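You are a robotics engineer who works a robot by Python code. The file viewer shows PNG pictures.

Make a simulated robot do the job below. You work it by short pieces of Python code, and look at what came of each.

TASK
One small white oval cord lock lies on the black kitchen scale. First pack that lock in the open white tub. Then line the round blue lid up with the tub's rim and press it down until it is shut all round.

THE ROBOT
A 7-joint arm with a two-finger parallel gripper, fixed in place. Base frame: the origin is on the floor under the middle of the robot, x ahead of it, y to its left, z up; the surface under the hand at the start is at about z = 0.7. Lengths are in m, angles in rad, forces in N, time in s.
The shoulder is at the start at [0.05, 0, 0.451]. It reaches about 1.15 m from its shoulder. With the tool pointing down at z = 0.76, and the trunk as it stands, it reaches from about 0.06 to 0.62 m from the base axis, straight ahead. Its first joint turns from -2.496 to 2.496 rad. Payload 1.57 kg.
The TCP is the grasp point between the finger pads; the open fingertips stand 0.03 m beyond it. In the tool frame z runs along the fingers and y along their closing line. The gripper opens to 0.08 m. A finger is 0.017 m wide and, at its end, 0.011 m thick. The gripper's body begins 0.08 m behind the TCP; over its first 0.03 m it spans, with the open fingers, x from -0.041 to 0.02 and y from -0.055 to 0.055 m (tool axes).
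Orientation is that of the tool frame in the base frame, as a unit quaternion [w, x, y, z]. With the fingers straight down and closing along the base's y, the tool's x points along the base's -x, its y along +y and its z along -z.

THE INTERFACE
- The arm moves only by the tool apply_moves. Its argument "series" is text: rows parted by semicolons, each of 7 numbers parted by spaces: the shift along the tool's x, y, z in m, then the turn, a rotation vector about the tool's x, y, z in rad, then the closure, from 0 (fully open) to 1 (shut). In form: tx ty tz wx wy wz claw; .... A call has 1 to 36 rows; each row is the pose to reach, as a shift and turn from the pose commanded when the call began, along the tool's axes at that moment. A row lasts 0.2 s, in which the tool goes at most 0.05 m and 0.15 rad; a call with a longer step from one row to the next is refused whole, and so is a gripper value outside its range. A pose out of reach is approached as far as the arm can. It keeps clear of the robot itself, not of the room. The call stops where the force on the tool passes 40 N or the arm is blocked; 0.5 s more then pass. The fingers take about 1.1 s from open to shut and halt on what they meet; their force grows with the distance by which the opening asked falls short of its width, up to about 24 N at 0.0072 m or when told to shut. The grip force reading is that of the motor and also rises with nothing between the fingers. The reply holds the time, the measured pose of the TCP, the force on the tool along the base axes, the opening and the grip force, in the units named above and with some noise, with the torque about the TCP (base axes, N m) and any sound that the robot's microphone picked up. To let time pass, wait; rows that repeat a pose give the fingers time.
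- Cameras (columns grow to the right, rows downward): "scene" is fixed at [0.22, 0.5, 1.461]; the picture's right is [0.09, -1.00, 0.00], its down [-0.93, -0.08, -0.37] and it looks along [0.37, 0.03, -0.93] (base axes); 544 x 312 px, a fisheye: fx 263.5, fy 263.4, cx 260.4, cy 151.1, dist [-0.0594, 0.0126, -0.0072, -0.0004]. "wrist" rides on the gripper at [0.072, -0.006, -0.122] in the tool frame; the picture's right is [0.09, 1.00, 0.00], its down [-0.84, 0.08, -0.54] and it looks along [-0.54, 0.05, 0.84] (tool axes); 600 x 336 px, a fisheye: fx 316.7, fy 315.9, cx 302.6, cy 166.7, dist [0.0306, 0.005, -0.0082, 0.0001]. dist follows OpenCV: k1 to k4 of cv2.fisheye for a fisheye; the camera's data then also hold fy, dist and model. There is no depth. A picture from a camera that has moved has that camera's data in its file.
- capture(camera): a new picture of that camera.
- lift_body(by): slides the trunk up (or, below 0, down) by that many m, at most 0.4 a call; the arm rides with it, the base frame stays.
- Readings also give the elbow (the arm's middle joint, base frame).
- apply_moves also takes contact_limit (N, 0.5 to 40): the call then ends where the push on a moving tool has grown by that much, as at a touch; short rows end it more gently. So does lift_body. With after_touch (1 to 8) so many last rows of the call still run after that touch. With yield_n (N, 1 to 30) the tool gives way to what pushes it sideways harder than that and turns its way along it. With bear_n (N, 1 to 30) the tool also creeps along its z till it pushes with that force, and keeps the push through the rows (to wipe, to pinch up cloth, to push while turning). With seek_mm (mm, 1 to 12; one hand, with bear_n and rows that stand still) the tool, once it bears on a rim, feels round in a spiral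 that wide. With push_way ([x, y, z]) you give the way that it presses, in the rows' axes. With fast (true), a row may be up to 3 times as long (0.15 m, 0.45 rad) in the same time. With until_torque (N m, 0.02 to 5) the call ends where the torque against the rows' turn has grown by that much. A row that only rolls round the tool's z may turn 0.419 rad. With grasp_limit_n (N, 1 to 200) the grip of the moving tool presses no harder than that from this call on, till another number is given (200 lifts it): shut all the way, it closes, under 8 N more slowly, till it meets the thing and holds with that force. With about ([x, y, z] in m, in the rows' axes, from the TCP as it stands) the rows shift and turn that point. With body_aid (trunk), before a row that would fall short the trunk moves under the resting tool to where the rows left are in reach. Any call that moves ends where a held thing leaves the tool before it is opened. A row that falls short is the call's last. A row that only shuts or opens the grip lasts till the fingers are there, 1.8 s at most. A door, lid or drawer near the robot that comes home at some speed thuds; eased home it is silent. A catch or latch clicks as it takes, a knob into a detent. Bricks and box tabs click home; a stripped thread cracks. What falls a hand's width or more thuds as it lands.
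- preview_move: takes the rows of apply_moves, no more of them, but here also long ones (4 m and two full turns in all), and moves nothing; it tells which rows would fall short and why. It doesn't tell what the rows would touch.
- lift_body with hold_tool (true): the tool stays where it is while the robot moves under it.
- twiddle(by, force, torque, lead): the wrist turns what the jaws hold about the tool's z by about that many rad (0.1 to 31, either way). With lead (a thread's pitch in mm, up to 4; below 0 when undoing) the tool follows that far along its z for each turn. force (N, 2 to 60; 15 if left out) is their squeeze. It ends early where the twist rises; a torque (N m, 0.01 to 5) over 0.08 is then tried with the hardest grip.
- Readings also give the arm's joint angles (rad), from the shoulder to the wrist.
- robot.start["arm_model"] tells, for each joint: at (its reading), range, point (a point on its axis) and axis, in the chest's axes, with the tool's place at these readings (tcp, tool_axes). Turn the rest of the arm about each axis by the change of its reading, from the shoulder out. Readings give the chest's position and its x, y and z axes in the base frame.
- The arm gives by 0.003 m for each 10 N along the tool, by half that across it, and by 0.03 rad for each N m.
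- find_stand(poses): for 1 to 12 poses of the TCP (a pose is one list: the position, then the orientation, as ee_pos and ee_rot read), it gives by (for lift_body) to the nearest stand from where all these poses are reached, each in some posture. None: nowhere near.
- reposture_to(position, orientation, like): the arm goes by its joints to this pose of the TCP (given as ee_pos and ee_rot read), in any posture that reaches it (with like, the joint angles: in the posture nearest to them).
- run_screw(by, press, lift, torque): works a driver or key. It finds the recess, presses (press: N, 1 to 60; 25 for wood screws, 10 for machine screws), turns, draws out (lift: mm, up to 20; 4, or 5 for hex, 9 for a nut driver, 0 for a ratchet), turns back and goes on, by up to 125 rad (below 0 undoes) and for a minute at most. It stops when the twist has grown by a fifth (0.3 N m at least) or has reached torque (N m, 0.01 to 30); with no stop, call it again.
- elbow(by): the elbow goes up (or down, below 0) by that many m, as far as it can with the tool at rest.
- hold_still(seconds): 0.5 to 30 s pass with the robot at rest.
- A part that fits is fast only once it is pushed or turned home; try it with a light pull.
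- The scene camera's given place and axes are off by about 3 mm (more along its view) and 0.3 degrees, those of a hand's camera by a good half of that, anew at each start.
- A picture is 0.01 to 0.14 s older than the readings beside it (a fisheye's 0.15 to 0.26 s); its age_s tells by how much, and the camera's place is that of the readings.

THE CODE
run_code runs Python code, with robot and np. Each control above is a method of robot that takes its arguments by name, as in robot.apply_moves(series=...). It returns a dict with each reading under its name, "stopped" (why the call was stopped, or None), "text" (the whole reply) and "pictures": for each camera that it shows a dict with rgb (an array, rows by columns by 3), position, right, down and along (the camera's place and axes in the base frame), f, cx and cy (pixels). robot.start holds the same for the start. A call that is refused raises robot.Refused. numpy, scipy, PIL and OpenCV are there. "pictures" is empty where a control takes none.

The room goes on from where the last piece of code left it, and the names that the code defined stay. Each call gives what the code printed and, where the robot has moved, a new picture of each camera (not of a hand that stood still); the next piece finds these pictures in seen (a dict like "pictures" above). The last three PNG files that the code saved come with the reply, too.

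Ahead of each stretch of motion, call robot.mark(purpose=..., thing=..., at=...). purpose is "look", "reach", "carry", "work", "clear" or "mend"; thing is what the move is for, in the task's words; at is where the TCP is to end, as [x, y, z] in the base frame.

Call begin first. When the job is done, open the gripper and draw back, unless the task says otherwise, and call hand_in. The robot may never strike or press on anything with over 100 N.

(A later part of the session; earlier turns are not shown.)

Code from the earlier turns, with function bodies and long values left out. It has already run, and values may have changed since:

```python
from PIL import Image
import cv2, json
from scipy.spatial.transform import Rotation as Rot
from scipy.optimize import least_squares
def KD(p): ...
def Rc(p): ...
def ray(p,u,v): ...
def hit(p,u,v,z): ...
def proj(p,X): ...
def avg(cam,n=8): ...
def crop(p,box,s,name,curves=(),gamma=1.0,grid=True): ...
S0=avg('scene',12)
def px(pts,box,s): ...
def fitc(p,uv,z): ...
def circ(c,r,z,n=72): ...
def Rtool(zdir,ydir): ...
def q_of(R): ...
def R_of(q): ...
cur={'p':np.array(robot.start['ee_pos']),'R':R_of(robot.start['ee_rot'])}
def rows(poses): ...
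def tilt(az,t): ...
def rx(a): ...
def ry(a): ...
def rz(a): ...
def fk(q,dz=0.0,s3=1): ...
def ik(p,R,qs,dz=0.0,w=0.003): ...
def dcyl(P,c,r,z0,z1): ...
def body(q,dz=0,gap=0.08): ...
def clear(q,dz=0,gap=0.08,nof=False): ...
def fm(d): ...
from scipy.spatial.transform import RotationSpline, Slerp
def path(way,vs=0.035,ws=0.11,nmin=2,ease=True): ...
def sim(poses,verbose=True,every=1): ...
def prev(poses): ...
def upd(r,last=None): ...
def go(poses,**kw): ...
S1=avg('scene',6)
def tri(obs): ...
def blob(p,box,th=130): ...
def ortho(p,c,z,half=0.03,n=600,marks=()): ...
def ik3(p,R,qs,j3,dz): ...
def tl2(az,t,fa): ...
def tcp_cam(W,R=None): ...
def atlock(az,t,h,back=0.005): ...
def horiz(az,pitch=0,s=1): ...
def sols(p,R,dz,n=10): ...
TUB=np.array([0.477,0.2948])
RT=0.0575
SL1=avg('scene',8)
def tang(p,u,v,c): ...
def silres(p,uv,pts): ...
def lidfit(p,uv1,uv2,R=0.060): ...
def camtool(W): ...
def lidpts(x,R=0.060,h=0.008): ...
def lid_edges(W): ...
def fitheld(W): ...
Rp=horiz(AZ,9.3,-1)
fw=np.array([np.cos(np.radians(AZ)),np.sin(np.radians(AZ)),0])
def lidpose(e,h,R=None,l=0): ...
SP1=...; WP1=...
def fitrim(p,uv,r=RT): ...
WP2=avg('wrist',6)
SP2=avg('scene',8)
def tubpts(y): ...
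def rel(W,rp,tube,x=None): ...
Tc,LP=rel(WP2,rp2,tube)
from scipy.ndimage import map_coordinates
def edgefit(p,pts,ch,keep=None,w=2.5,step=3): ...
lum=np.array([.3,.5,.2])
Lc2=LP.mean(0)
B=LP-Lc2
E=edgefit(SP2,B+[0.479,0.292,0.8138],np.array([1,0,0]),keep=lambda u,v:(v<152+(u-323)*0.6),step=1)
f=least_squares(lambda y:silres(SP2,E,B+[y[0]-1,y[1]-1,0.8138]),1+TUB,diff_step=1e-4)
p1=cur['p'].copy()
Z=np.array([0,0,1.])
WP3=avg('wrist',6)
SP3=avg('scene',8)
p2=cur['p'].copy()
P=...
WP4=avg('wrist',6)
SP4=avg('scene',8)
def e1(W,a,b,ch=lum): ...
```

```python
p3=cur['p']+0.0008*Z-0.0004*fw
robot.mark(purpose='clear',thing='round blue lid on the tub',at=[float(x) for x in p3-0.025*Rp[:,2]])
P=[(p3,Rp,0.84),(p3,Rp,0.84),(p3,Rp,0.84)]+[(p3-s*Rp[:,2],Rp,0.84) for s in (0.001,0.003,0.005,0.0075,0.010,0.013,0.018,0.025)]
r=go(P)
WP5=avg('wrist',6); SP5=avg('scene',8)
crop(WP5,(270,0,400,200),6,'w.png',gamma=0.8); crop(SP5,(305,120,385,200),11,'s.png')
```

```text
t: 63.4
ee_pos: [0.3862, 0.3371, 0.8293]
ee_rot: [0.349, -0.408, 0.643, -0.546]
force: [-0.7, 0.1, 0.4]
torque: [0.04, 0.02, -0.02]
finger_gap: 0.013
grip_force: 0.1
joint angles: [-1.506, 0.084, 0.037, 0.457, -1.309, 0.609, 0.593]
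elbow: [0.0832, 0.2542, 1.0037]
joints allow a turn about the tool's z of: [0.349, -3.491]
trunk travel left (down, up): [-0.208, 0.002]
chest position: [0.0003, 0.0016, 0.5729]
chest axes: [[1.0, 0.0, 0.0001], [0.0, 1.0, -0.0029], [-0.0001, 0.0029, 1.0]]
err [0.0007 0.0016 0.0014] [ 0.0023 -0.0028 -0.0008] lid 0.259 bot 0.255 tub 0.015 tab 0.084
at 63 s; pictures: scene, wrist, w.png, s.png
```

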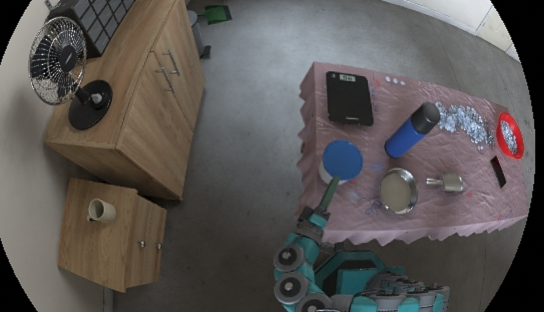

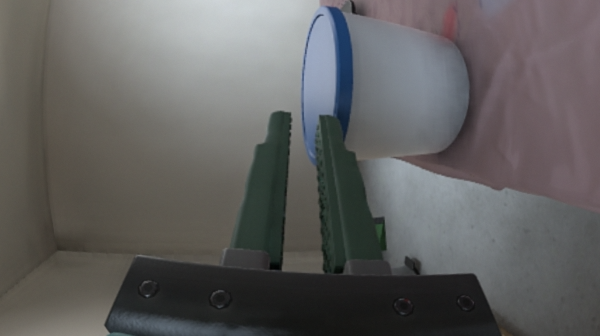

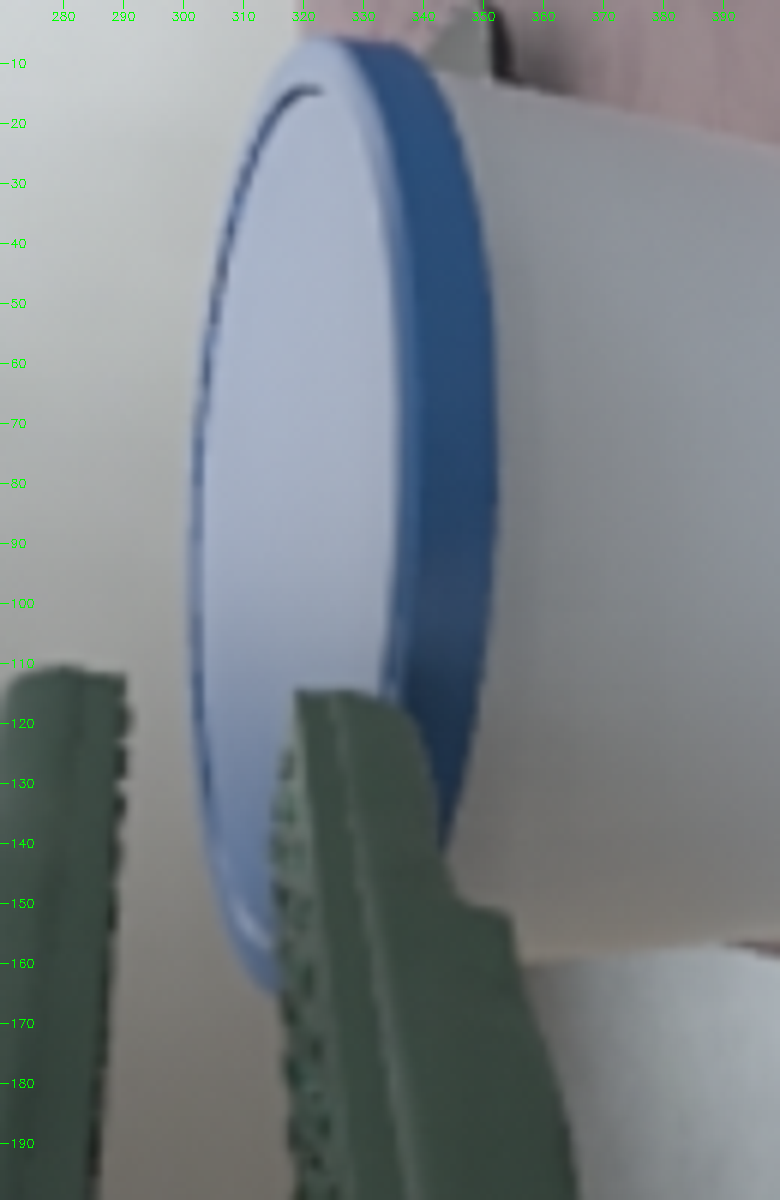

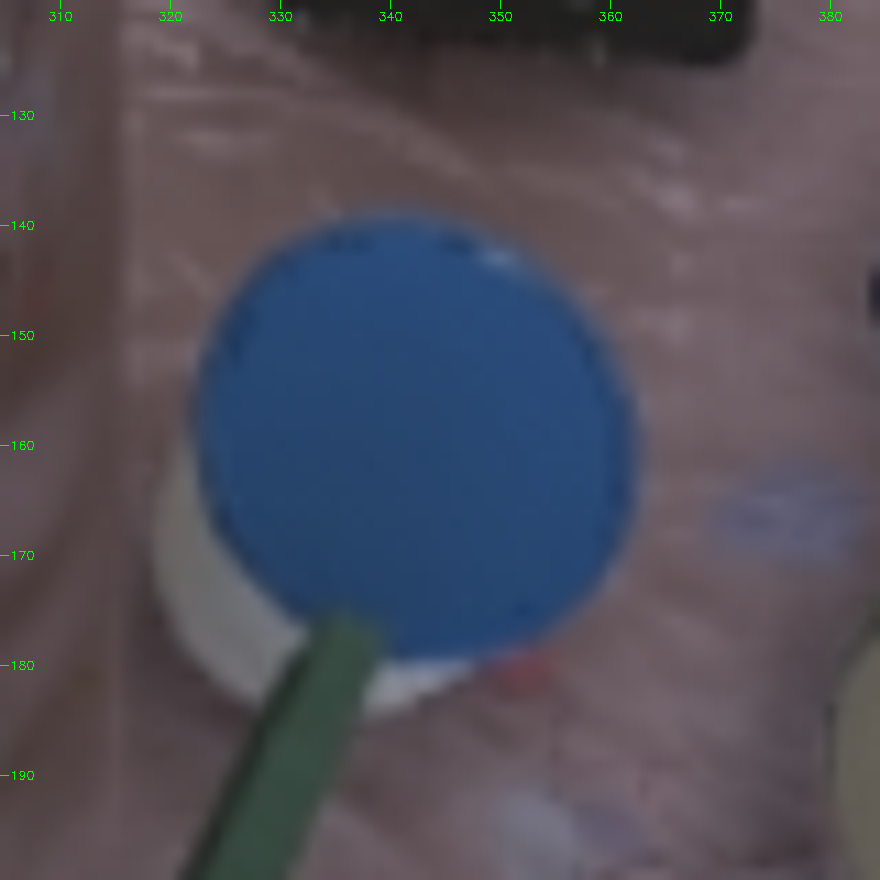

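```python
def lidw(y,h=0.0082): 
    B=np.r_[circ((0,0),0.06,h/2,240),circ((0,0),0.06,-h/2,240)]; return B@Rot.from_rotvec([y[3],y[4],0]).as_matrix().T+y[:3]
sil=px([(325,35),(390,42),(425,62),(460,125),(485,230),(497,350),(499,470),(494,590),(480,720),(455,820),(275,996),(240,970),(212,890),(194,760),(186,600),(189,450),(203,290),(232,150),(275,62)],(270,0),6)
top=px([(385,120),(410,250),(420,400),(418,520),(410,640)],(270,0),6)
f=least_squares(lambda y:np.r_[silres(WP5,sil,lidw(y-1)),silres(WP5,top,lidw(y-1)[:240])],1+np.r_[TUB,0.8,0,0],diff_step=1e-4); yl=f.x-1; print(yl.round(4),np.std(f.fun))
tb=np.array([e1(WP5,(380,12),(380,28),np.array([-1,0,1])),e1(WP5,(420,22),(420,38),np.array([-1,0,1])),e1(WP5,(365,152),(365,168)),e1(WP5,(415,148),(415,160)),e1(WP5,(462,100),(477,100)),e1(WP5,(455,70),(472,65)),e1(WP5,(452,133),(466,142))]); print(tb)
f=least_squares(lambda y:silres(WP5,tb,tubpts(y-1)),1+np.r_[TUB,0.8],diff_step=1e-4); print((f.x-1).round(4),f.fun.round(1))
crop(WP5,(290,0,490,180),6,'w.png',curves=[lidw(yl)[::3],tubpts(f.x-1)[240::3]])
Rv=tilt(25,0); sl=Slerp([0,1],Rot.from_matrix([Rp,Rv]))
def tipat(pt,R): return np.array(pt)-0.03*R[:,2]
tip0=cur['p']+0.03*Rp[:,2]; tipE=np.r_[TUB,0.816]
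way=[]
for u,w,z in [(0.15,0.1,0.838),(0.5,0.5,0.845),(0.85,0.92,0.832),(1,1,0.816)]:
    R=sl(u).as_matrix(); pt=tip0*(1-w)+tipE*w; pt[2]=z; way.append((tipat(pt,R),R,1.0))
P7=path(way,vs=0.03,ws=0.12); sim(P7); print(prev(P7+[(tipat(np.r_[TUB,0.79],Rv),Rv,1)]))
```

```text
[ 0.4787  0.2945  0.7992 -0.0015 -0.0136] 0.31003804932092743
[[380.    19.84]
 [420.    30.58]
 [365.   159.31]
 [415.   154.74]
 [468.19 100.  ]
 [465.8   66.82]
 [456.23 135.72]]
[0.4748 0.2949 0.8054] [-0.8  0.7 -0.   0.  -0.2  0.2  0.1]
0 [0.387 0.335 0.832] [-1.51  0.08  0.05  0.45 -1.3   0.61  0.57] e0.0000 lid 0.261 bot 0.256 tub 0.017 tab 0.088
1 [0.389 0.335 0.84 ] [-1.51  0.08  0.07  0.42 -1.29  0.62  0.53] e0.0000 lid 0.257 bot 0.254 tub 0.023 tab 0.103
2 [0.395 0.334 0.849] [-1.52  0.08  0.1   0.39 -1.27  0.63  0.47] e0.0000 lid 0.252 bot 0.251 tub 0.029 tab 0.121
3 [0.401 0.332 0.855] [-1.53  0.08  0.13  0.36 -1.26  0.64  0.43] e0.0000 lid 0.246 bot 0.246 tub 0.032 tab 0.131
4 [0.408 0.329 0.861] [-1.54  0.08  0.16  0.33 -1.24  0.65  0.38] e0.0000 lid 0.239 bot 0.240 tub 0.035 tab 0.135
5 [0.416 0.326 0.865] [-1.54  0.08  0.18  0.29 -1.22  0.66  0.34] e0.0000 lid 0.233 bot 0.234 tub 0.037 tab 0.137
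6 [0.425 0.322 0.867] [-1.55  0.09  0.21  0.26 -1.2   0.67  0.3 ] e0.0000 lid 0.227 bot 0.227 tub 0.038 tab 0.138
7 [0.433 0.319 0.868] [-1.56  0.09  0.23  0.22 -1.18  0.68  0.26] e0.0000 lid 0.221 bot 0.221 tub 0.038 tab 0.138
8 [0.442 0.315 0.867] [-1.49  0.1   0.22  0.19 -1.07  0.68  0.22] e0.0000 lid 0.204 bot 0.215 tub 0.036 tab 0.136
9 [0.451 0.31  0.866] [-1.32  0.12  0.18  0.17 -0.86  0.68  0.18] e0.0001 lid 0.186 bot 0.206 tub 0.034 tab 0.134
10 [0.46  0.306 0.864] [-1.    0.14  0.07  0.16 -0.51  0.68  0.14] e0.0004 lid 0.169 bot 0.189 tub 0.032 tab 0.132
11 [0.467 0.302 0.861] [-0.74  0.14 -0.02  0.16 -0.22  0.68  0.13] e0.0051 lid 0.152 bot 0.172 tub 0.027 tab 0.127
12 [0.472 0.298 0.856] [-0.67  0.15 -0.01  0.16 -0.1   0.68  0.14] e0.0084 lid 0.139 bot 0.158 tub 0.019 tab 0.119
13 [0.476 0.296 0.849] [-0.62  0.15 -0.    0.16 -0.03  0.68  0.16] e0.0086 lid 0.131 bot 0.150 tub 0.013 tab 0.113
14 [0.477 0.295 0.846] [-0.61  0.15  0.    0.16 -0.    0.68  0.17] e0.0085 lid 0.126 bot 0.146 tub 0.010 tab 0.110
would fall short: row 13, 14, 15 (row 13: joint 6 at its end (1 is at the shoulder); short by 0.009 m and 0.122 rad; another posture of the arm reaches the last pose; with body_aid the robot looks for a place from which the rows are in reach)
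at 63 s; pictures: scene, wrist, w.png
```

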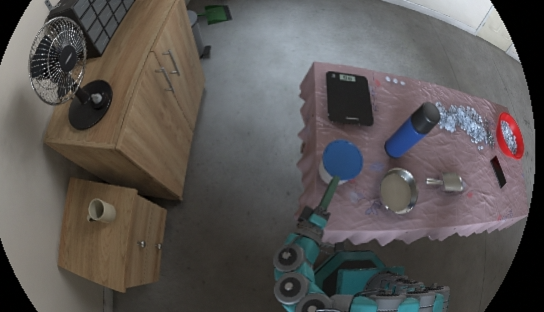

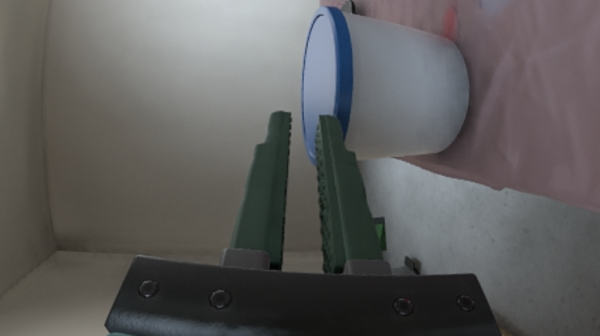

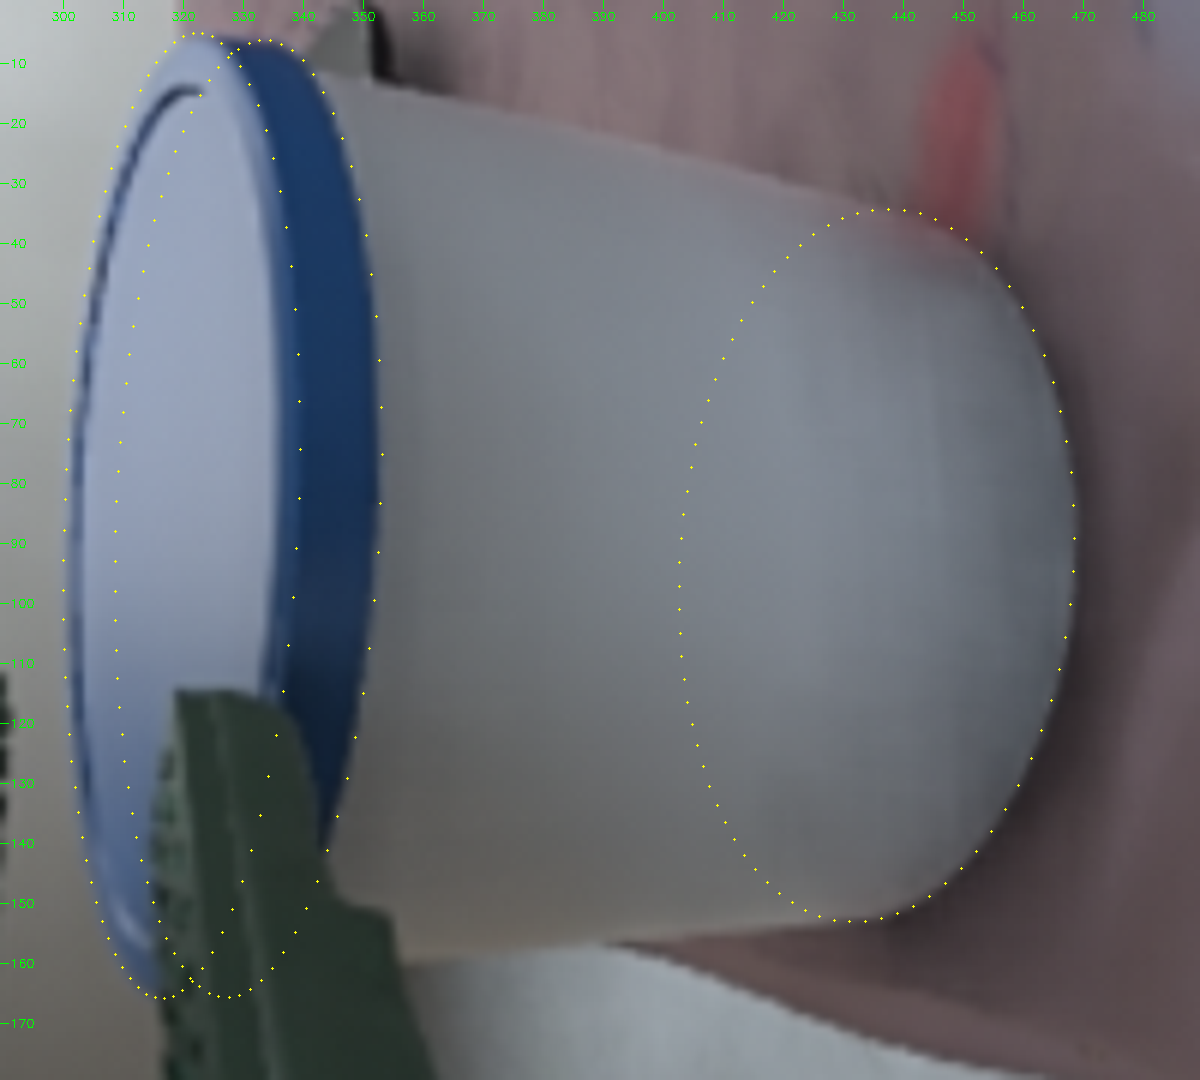

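```python
Rv=tilt(15,10); sl=Slerp([0,1],Rot.from_matrix([Rp,Rv]))
CEN=np.array([0.4773,0.2945]); tipE=np.r_[CEN,0.814]-Rv@np.array([0.0065,0,0])
way=[]
for u,w,z in [(0.15,0.1,0.836),(0.5,0.5,0.842),(0.85,0.92,0.829),(1,1,tipE[2])]:
    R=sl(u).as_matrix(); pt=tip0*(1-w)+tipE*w; pt[2]=z; way.append((tipat(pt,R),R,1.0))
P7=path(way,vs=0.03,ws=0.12); sim(P7,every=2); t=prev(P7+[(P7[-1][0]-0.025*Z,Rv,1)]); print(t)
if 'every row' in t:
    robot.mark(purpose='reach',thing='round blue lid on the tub',at=[float(x) for x in P7[-1][0]])
    r=go(P7)
    WQ1=avg('wrist',6); crop(WQ1,(170,0,440,230),5,'w.png',curves=[circ(CEN,0.06,0.8035)])
```

```text
0 [0.387 0.335 0.831] [-1.51  0.08  0.05  0.45 -1.3   0.61  0.58] e0.0000 lid 0.261 bot 0.256 tub 0.017 tab 0.087
2 [0.395 0.334 0.847] [-1.52  0.08  0.09  0.4  -1.27  0.63  0.53] e0.0000 lid 0.253 bot 0.251 tub 0.027 tab 0.117
4 [0.409 0.329 0.857] [-1.52  0.08  0.14  0.34 -1.24  0.64  0.49] e0.0000 lid 0.240 bot 0.239 tub 0.032 tab 0.132
6 [0.426 0.323 0.863] [-1.53  0.08  0.2   0.29 -1.21  0.65  0.46] e0.0000 lid 0.227 bot 0.226 tub 0.035 tab 0.135
8 [0.444 0.315 0.863] [-1.54  0.07  0.25  0.24 -1.17  0.66  0.45] e0.0000 lid 0.207 bot 0.213 tub 0.033 tab 0.133
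10 [0.462 0.306 0.86 ] [-1.56  0.07  0.3   0.18 -1.13  0.66  0.44] e0.0000 lid 0.173 bot 0.193 tub 0.029 tab 0.129
12 [0.474 0.298 0.853] [-1.59  0.06  0.36  0.14 -1.08  0.66  0.46] e0.0000 lid 0.139 bot 0.159 tub 0.022 tab 0.122
14 [0.478 0.295 0.845] [-1.6   0.05  0.39  0.14 -1.06  0.66  0.5 ] e0.0000 lid 0.124 bot 0.144 tub 0.014 tab 0.114
every row is in reach
t: 66.9
ee_pos: [0.4781, 0.2961, 0.8464]
ee_rot: [0.089, -0.129, 0.988, 0.012]
force: [1.0, -0.1, 0.4]
torque: [0.01, 0.05, 0.01]
finger_gap: 0.0001
grip_force: 4.8
joint angles: [-1.407, 0.065, 0.337, 0.166, -0.874, 0.641, 0.51]
elbow: [0.2634, 0.1185, 1.0508]
joints allow a turn about the tool's z of: [2.443, -3.491]
trunk travel left (down, up): [-0.208, 0.002]
chest position: [0.0009, 0.0012, 0.5728]
chest axes: [[1.0, 0.0, -0.001], [0.0, 1.0, -0.002], [0.001, 0.002, 1.0]]
err [-0.0004  0.0013  0.0017] [ 0.0021 -0.0049 -0.0021] lid 0.123 bot 0.143 tub 0.013 tab 0.113
at 67 s; pictures: scene, wrist, w.png
```

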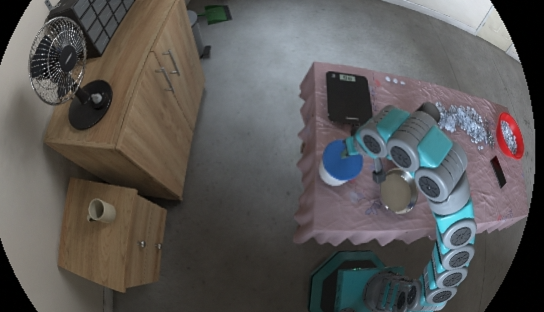

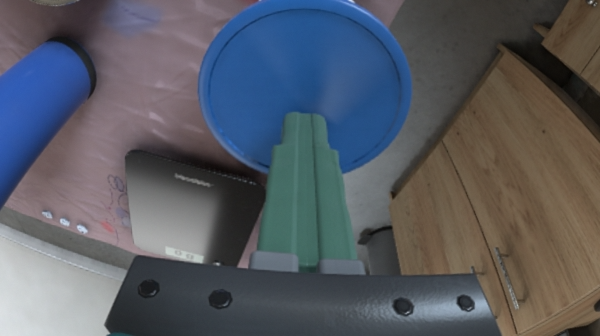

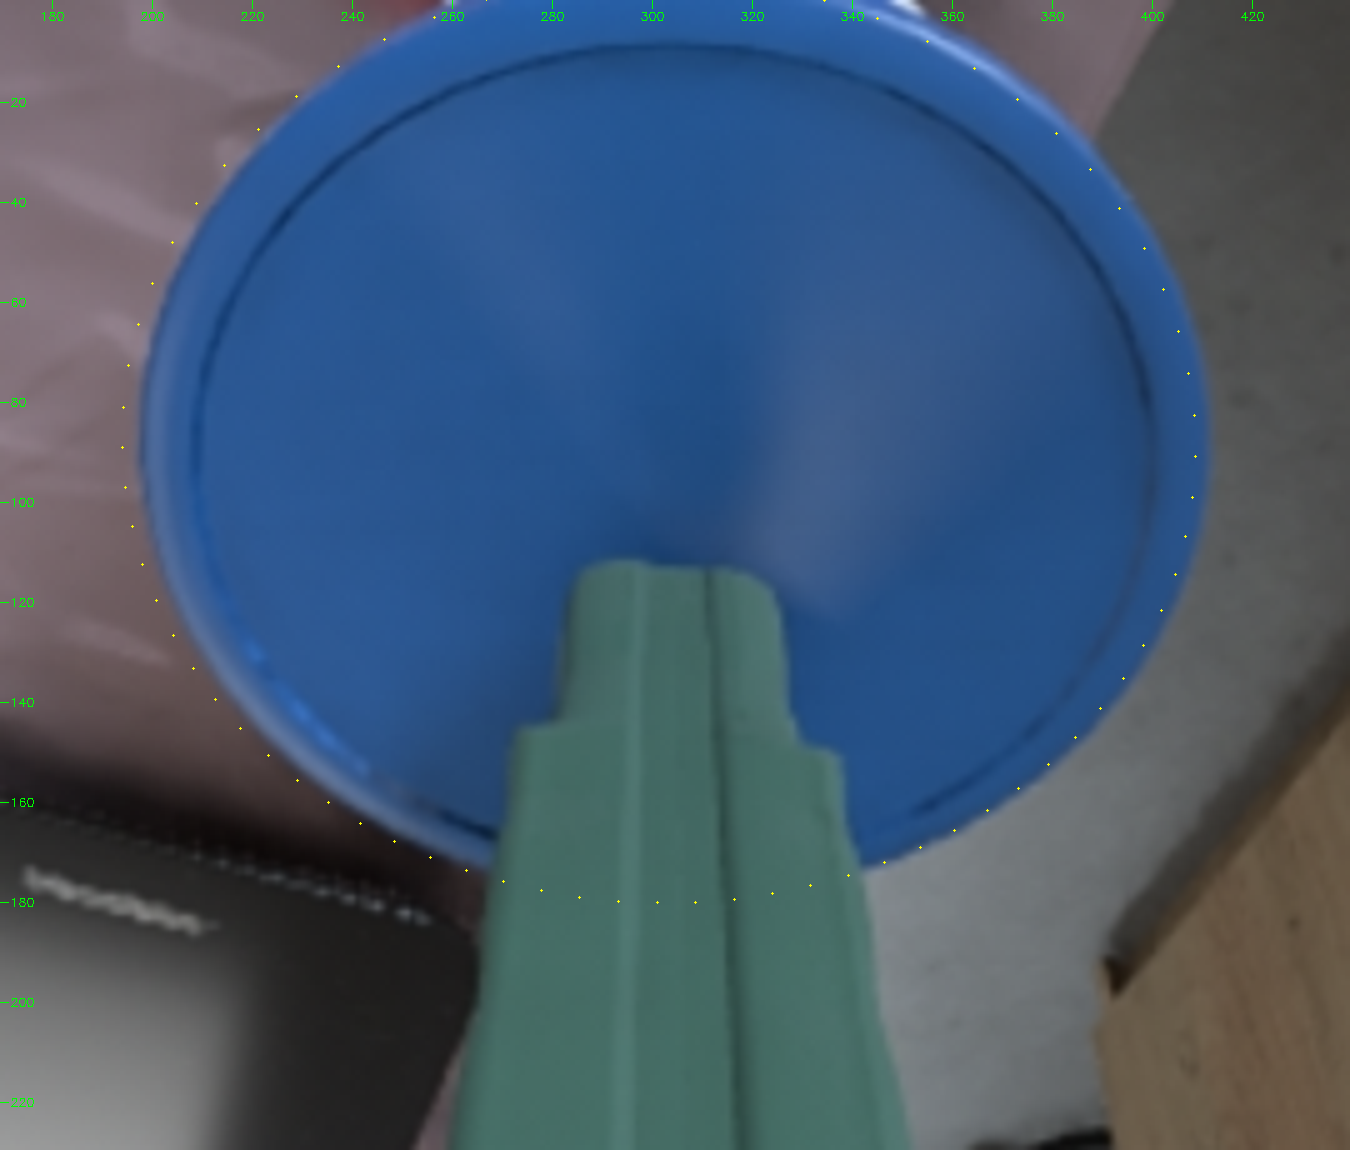

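```python
pp=cur['p'].copy()
robot.mark(purpose='work',thing='round blue lid on the tub',at=[float(x) for x in pp-0.018*Z])
r=go([(pp-s*Z,Rv,1) for s in (0.003,0.007,0.010,0.012,0.0135,0.0145)],contact_limit=20)
WQ2=avg('wrist',6); ra=r
if not r['stopped']:
    r=go([(pp-s*Z,Rv,1) for s in (0.016,0.0175,0.019,0.0205,0.0205,0.0205)],contact_limit=30)
WQ3=avg('wrist',6)
br=np.array([-1,0,1])
def lidmeas(W): 
    a,b=e1(W,(172,108),(196,108),br),e1(W,(410,108),(432,108),br); return a,b,(b-a)[0]
print(lidmeas(WQ2),lidmeas(WQ3))
crop(WQ2,(160,0,450,210),4,'a.png'); crop(WQ3,(160,0,450,210),4,'b.png')
```

```text
t: 68.3
ee_pos: [0.4788, 0.2953, 0.8343]
ee_rot: [0.09, -0.128, 0.988, 0.013]
force: [1.7, 1.7, 8.2]
torque: [0.04, 0.01, 0.0]
finger_gap: 0.0001
grip_force: 4.8
joint angles: [-1.391, 0.056, 0.344, 0.185, -0.878, 0.625, 0.541]
elbow: [0.2708, 0.1131, 1.048]
joints allow a turn about the tool's z of: [2.443, -3.491]
trunk travel left (down, up): [-0.208, 0.002]
chest position: [0.0006, 0.0011, 0.573]
chest axes: [[1.0, 0.0001, -0.0004], [-0.0001, 1.0, -0.0018], [0.0004, 0.0018, 1.0]]
err [0.0003 0.0005 0.0041] [ 0.0045 -0.0066 -0.0039] lid 0.122 bot 0.142 tub 0.004 tab 0.104
t: 69.7
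ee_pos: [0.4779, 0.2953, 0.8334]
ee_rot: [0.091, -0.128, 0.988, 0.014]
force: [-0.3, 0.3, 20.7]
mean force: [-0.23, 0.31, 20.78]
torque: [-0.02, 0.02, 0.01]
finger_gap: 0.0001
grip_force: 4.9
joint angles: [-1.388, 0.058, 0.346, 0.187, -0.876, 0.623, 0.543]
elbow: [0.2666, 0.1112, 1.0469]
joints allow a turn about the tool's z of: [2.443, -3.491]
trunk travel left (down, up): [-0.208, 0.002]
chest position: [-0.0015, -0.0001, 0.5731]
chest axes: [[1.0, 0.0, 0.0005], [0.0, 1.0, -0.0012], [-0.0005, 0.0012, 1.0]]
heard: snap
err [-0.0006  0.0005  0.0092] [ 0.0067 -0.0083 -0.0037] lid 0.124 bot 0.144 tub -0.001 tab 0.099
(array([191.86, 108.  ]), array([414.2, 108. ]), np.float64(222.33999999999997)) (array([191.59, 108.  ]), array([414.19, 108.  ]), np.float64(222.6))
at 70 s; pictures: scene, wrist, a.png, b.png
```

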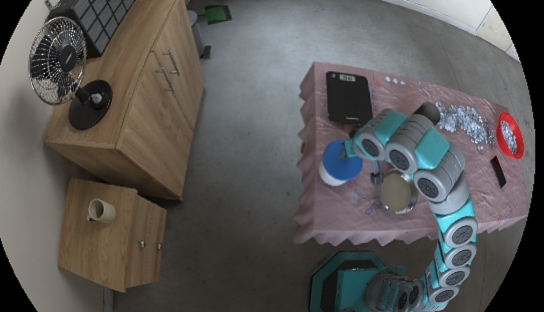

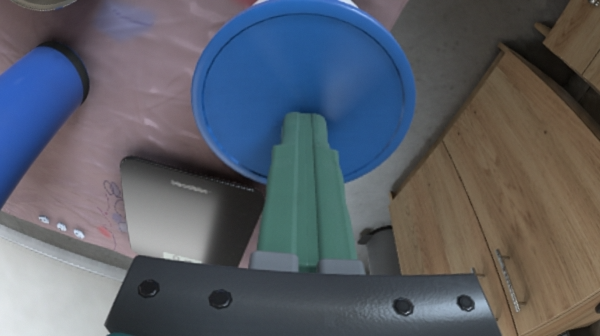

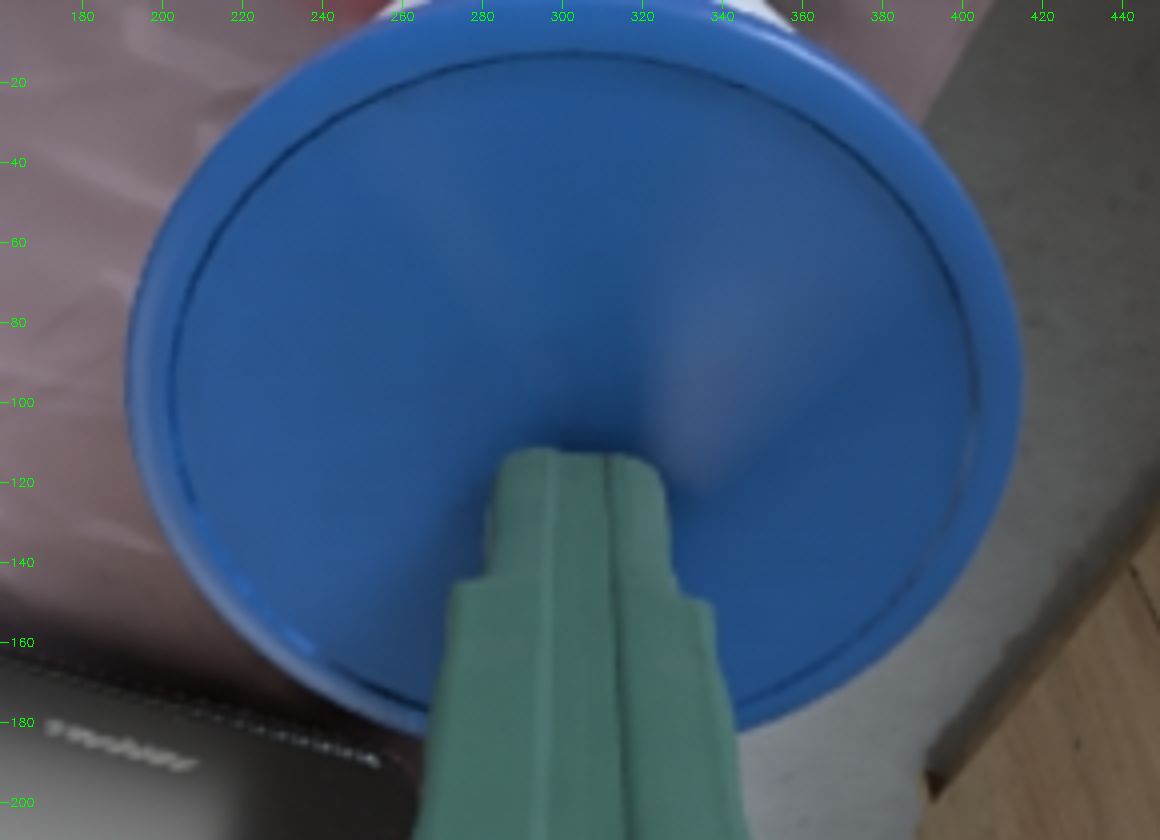

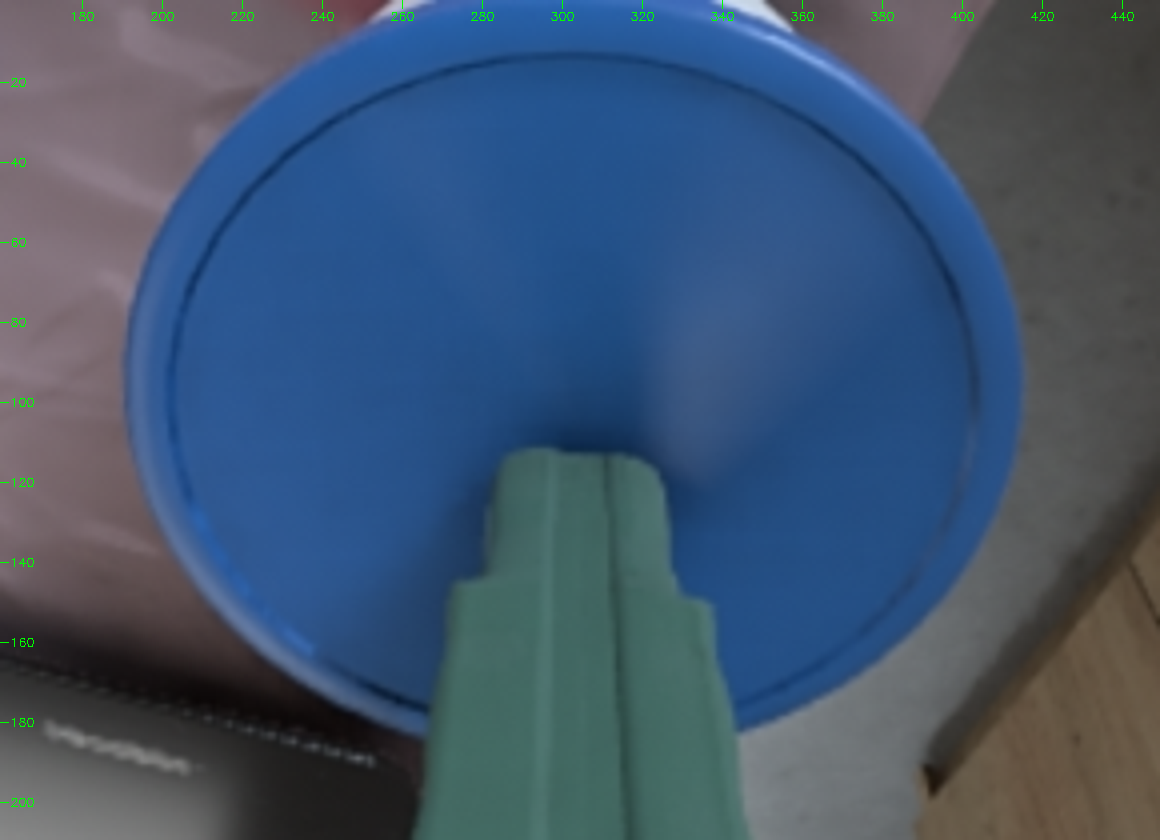

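```python
r=go([(pp-s*Z,Rv,1) for s in (0.022,0.0235,0.0245,0.0245,0.0245)])
WQ4=avg('wrist',6)
def ring(W):
    C=proj(WQ2,circ((0.4775,0.2962),0.06,0.8035,48)); c0=C.mean(0); out=[]
    for c in C:
        n=(c-c0)/np.linalg.norm(c-c0)
        if c[1]<12 or (c[1]>150 and 255<c[0]<355): continue
        out.append((e1(W,c-7*n,c+7*n,br)-c)@n)
    return np.array(out)
print((ring(WQ3)-ring(WQ2)).round(1)); print((ring(WQ4)-ring(WQ3)).round(1))
def shift(A,B,box):
    x0,y0,x1,y1=box; a=(A['rgb']@lum)[y0:y1,x0:x1].astype(np.float32); b=(B['rgb']@lum)[y0:y1,x0:x1].astype(np.float32)
    return cv2.findTransformECC(a,b,np.eye(2,3,dtype=np.float32),cv2.MOTION_TRANSLATION)[1][:,2].round(2)
for A,B in ((WQ2,WQ3),(WQ3,WQ4)): print('bottle',shift(A,B,(20,30,100,110)),'scale',shift(A,B,(110,145,215,200)),'far',shift(A,B,(480,20,590,120)))
```

```text
t: 70.8
ee_pos: [0.4776, 0.2954, 0.8333]
ee_rot: [0.094, -0.128, 0.987, 0.014]
force: [1.4, -0.3, 29.9]
mean force: [1.5, -0.96, 29.75]
torque: [-0.08, 0.03, 0.02]
finger_gap: 0.0001
grip_force: 4.5
joint angles: [-1.386, 0.056, 0.344, 0.188, -0.876, 0.621, 0.548]
elbow: [0.2666, 0.1112, 1.0469]
joints allow a turn about the tool's z of: [2.443, -3.491]
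trunk travel left (down, up): [-0.208, 0.002]
chest position: [-0.0018, -0.0005, 0.5732]
chest axes: [[1.0, -0.0001, 0.001], [0.0001, 1.0, -0.0006], [-0.001, 0.0006, 1.0]]
err [-0.0009  0.0006  0.0131] [ 0.0075 -0.0144 -0.0036] lid 0.123 bot 0.143 tub 0.003 tab 0.103
[-0.1 -0.1  0.  -0.1 -0.   0.   0.1  0.   0.1  0.1  0.   0.1  0.1  0.
  0.  -0.1  0.   0.1 -0.   0.   0.   0.   0.1  0.2  0.2  0.2  0.3  0.1
 -0.5  0.7  0.5  0.1  0.1  0. ]
[-0.1  0.  -0.  -0.  -0.  -0.  -0.  -0.   0.   0.1  0.1  0.   0.   0.
  0.   0.1 -0.   0.  -0.2 -0.   0.   0.1  0.1  0.1  0.1 -0.   0.1  0.2
  0.3  0.   0.1 -0.  -0.1  0. ]
bottle [-1.31  0.98] scale [-0.55  0.45] far [-0.26 -1.1 ]
bottle [-0.09 -0.01] scale [ 0.33 -0.42] far [ 0.37 -0.78]
at 71 s; pictures: scene, wrist
```

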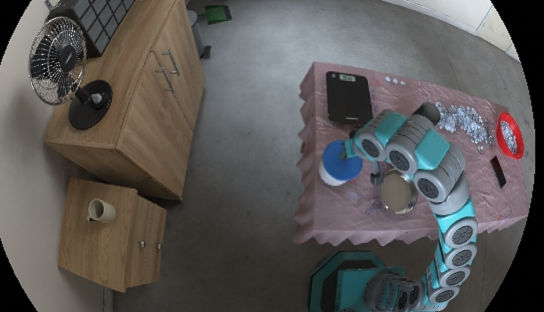

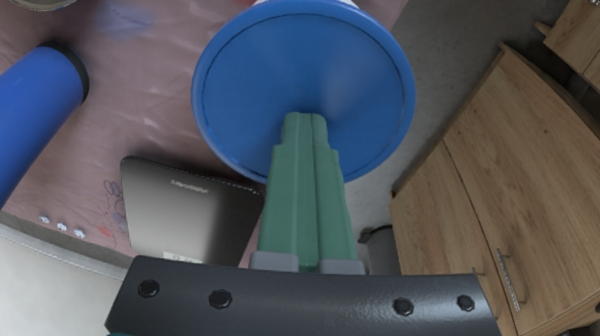

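```python
end=np.array([0.39,0.272,0.885])
P=path([(pp+0.004*Z,Rv,1),(pp+[-0.03,-0.008,0.03],tilt(15,11),0.5),(end,tilt(15,12),0)],vs=0.02)
P=[(p,R,c) for p,R,c in P]; sim(P,every=2); t=prev(P); print(t)
if 'every row' in t:
    robot.mark(purpose='clear',thing='round blue lid on the tub',at=[float(x) for x in end])
    r=go(P)
    WF=avg('wrist',6); SF=avg('scene',8)
    crop(WF,(210,30,400,200),6,'w.png',gamma=0.8)
    Image.fromarray(np.hstack([S0['rgb'][50:250,295:535],SF['rgb'][50:250,295:535]]).astype(np.uint8)).resize((480*3,600),Image.BICUBIC).save('s.png')
```

```text
0 [0.478 0.295 0.826] [-1.39  0.06  0.35  0.19 -0.88  0.62  0.55] e0.0000 lid 0.124 bot 0.144 tub -0.005 tab 0.095
2 [0.475 0.294 0.857] [-1.41  0.07  0.32  0.15 -0.86  0.66  0.48] e0.0000 lid 0.124 bot 0.144 tub 0.026 tab 0.126
4 [0.444 0.286 0.876] [-1.41  0.04  0.3   0.18 -0.85  0.66  0.57] e0.0000 lid 0.129 bot 0.149 tub 0.046 tab 0.146
6 [0.408 0.277 0.884] [-1.42  0.01  0.28  0.22 -0.83  0.66  0.68] e0.0000 lid 0.141 bot 0.161 tub 0.056 tab 0.153
8 [0.39  0.272 0.885] [-1.42 -0.01  0.27  0.24 -0.81  0.65  0.73] e0.0000 lid 0.150 bot 0.170 tub 0.065 tab 0.154
every row is in reach
t: 73.0
ee_pos: [0.3912, 0.271, 0.8863]
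ee_rot: [0.106, -0.128, 0.986, 0.017]
force: [0.9, 0.1, -0.2]
torque: [-0.02, -0.01, 0.03]
finger_gap: 0.0794
grip_force: 0.1
joint angles: [-1.459, -0.019, 0.286, 0.241, -0.857, 0.656, 0.75]
elbow: [0.2209, 0.0545, 1.0786]
joints allow a turn about the tool's z of: [2.443, -3.84]
trunk travel left (down, up): [-0.208, 0.002]
chest position: [0.0004, 0.0011, 0.5719]
chest axes: [[1.0, 0.0, -0.0006], [0.0, 1.0, -0.0017], [0.0006, 0.0017, 1.0]]
err [ 0.0012 -0.001   0.0013] [ 0.0076 -0.0037 -0.0029] lid 0.148 bot 0.168 tub 0.065 tab 0.154
at 73 s; pictures: scene, wrist, w.png, s.png
```

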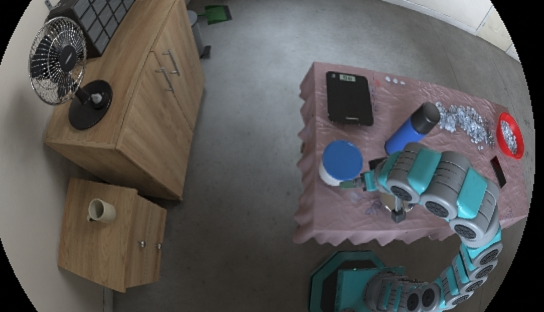

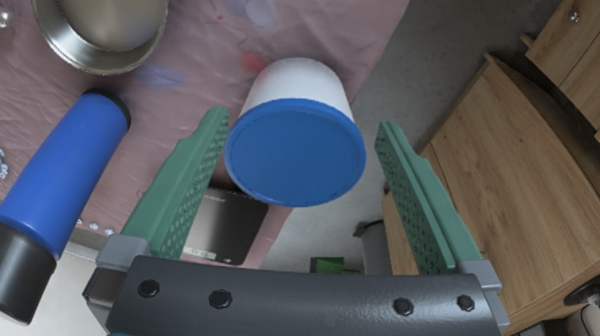

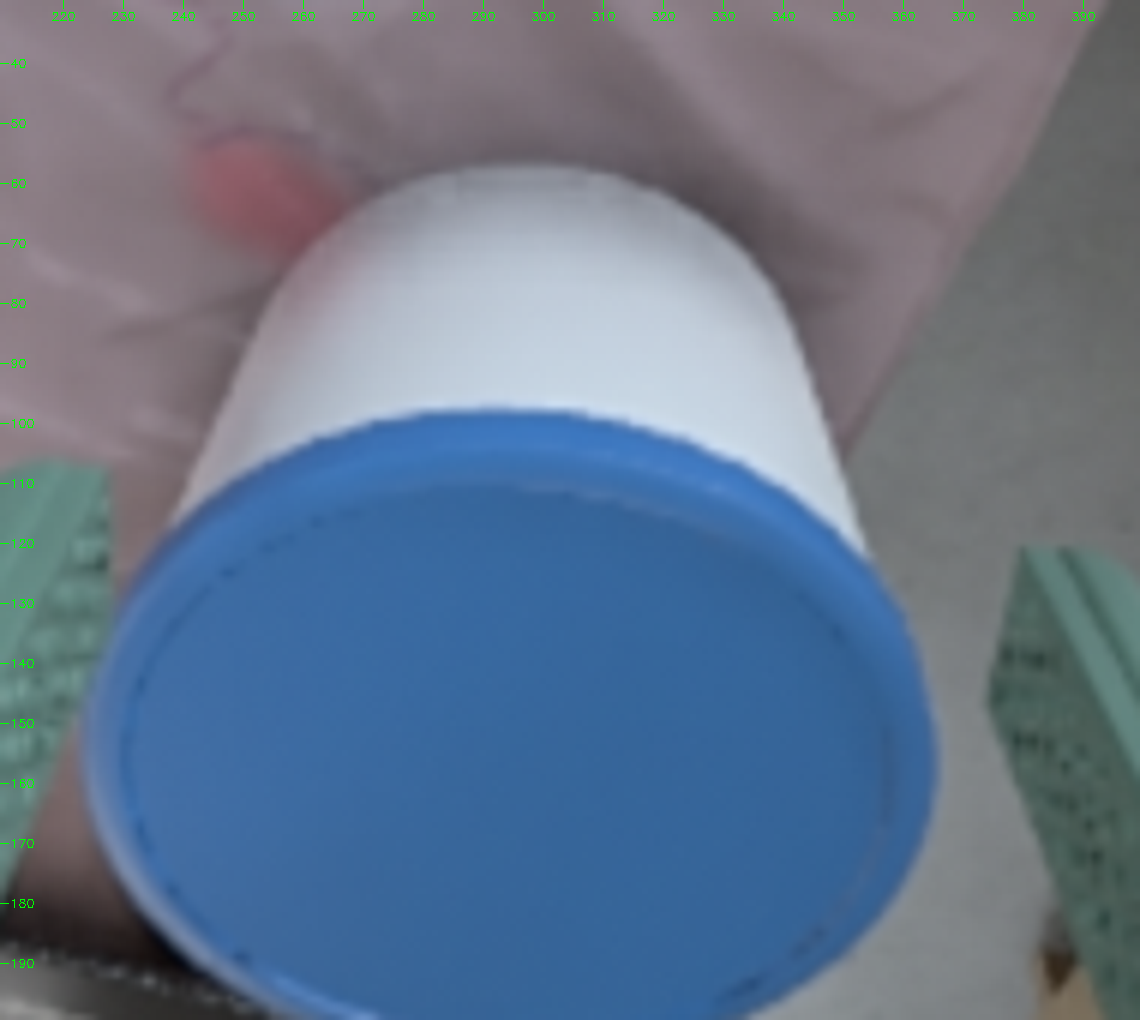

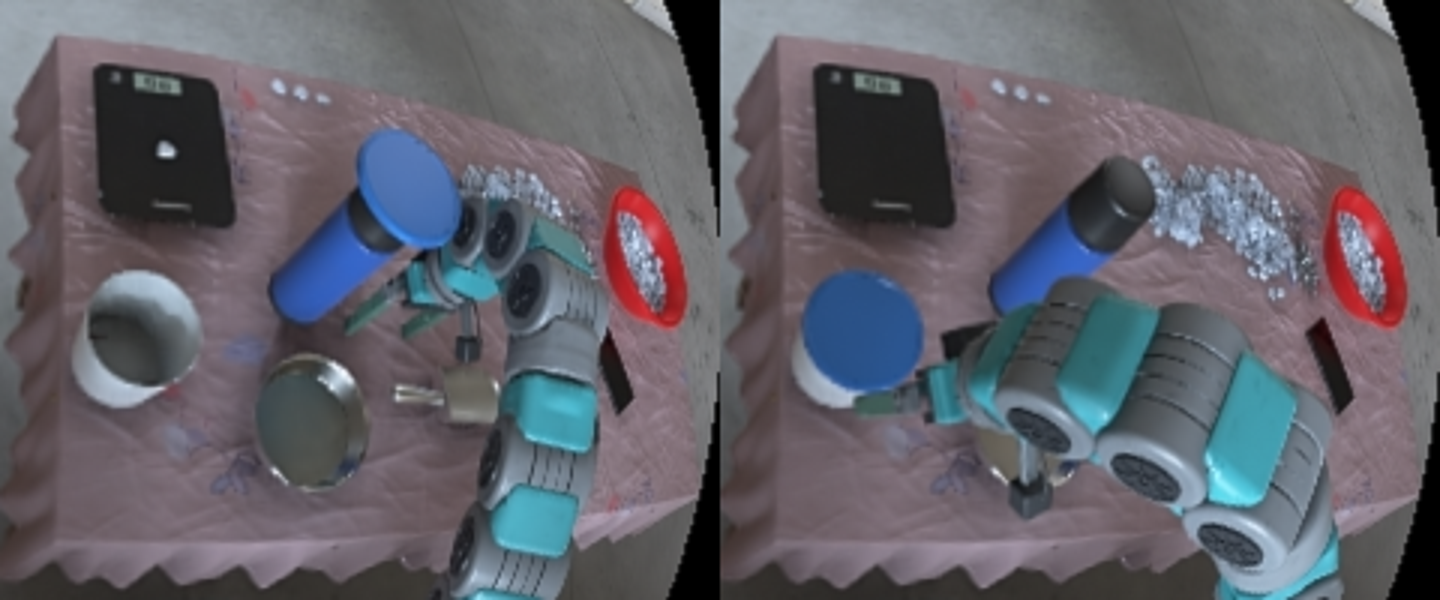

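```python
y=np.r_[0.4773,0.2955,0.799,0,0]
for w in (5,2.5):
    E=edgefit(WF,lidw(y),br,w=w,step=5)
    f=least_squares(lambda q:silres(WF,E,lidw(q-1)),1+y,diff_step=1e-4,loss='soft_l1',f_scale=0.3); y=f.x-1
print(y.round(4),'tilt deg',np.degrees(np.hypot(*y[3:])).round(2),np.std(f.fun).round(2),len(E))
```

```text
[ 0.4775  0.2944  0.796  -0.0051  0.0056] tilt deg 0.43 0.25 80
at 73 s; pictures: none, as the robot has not moved
```

Request:
hand_in()

```text
Handed in.
```

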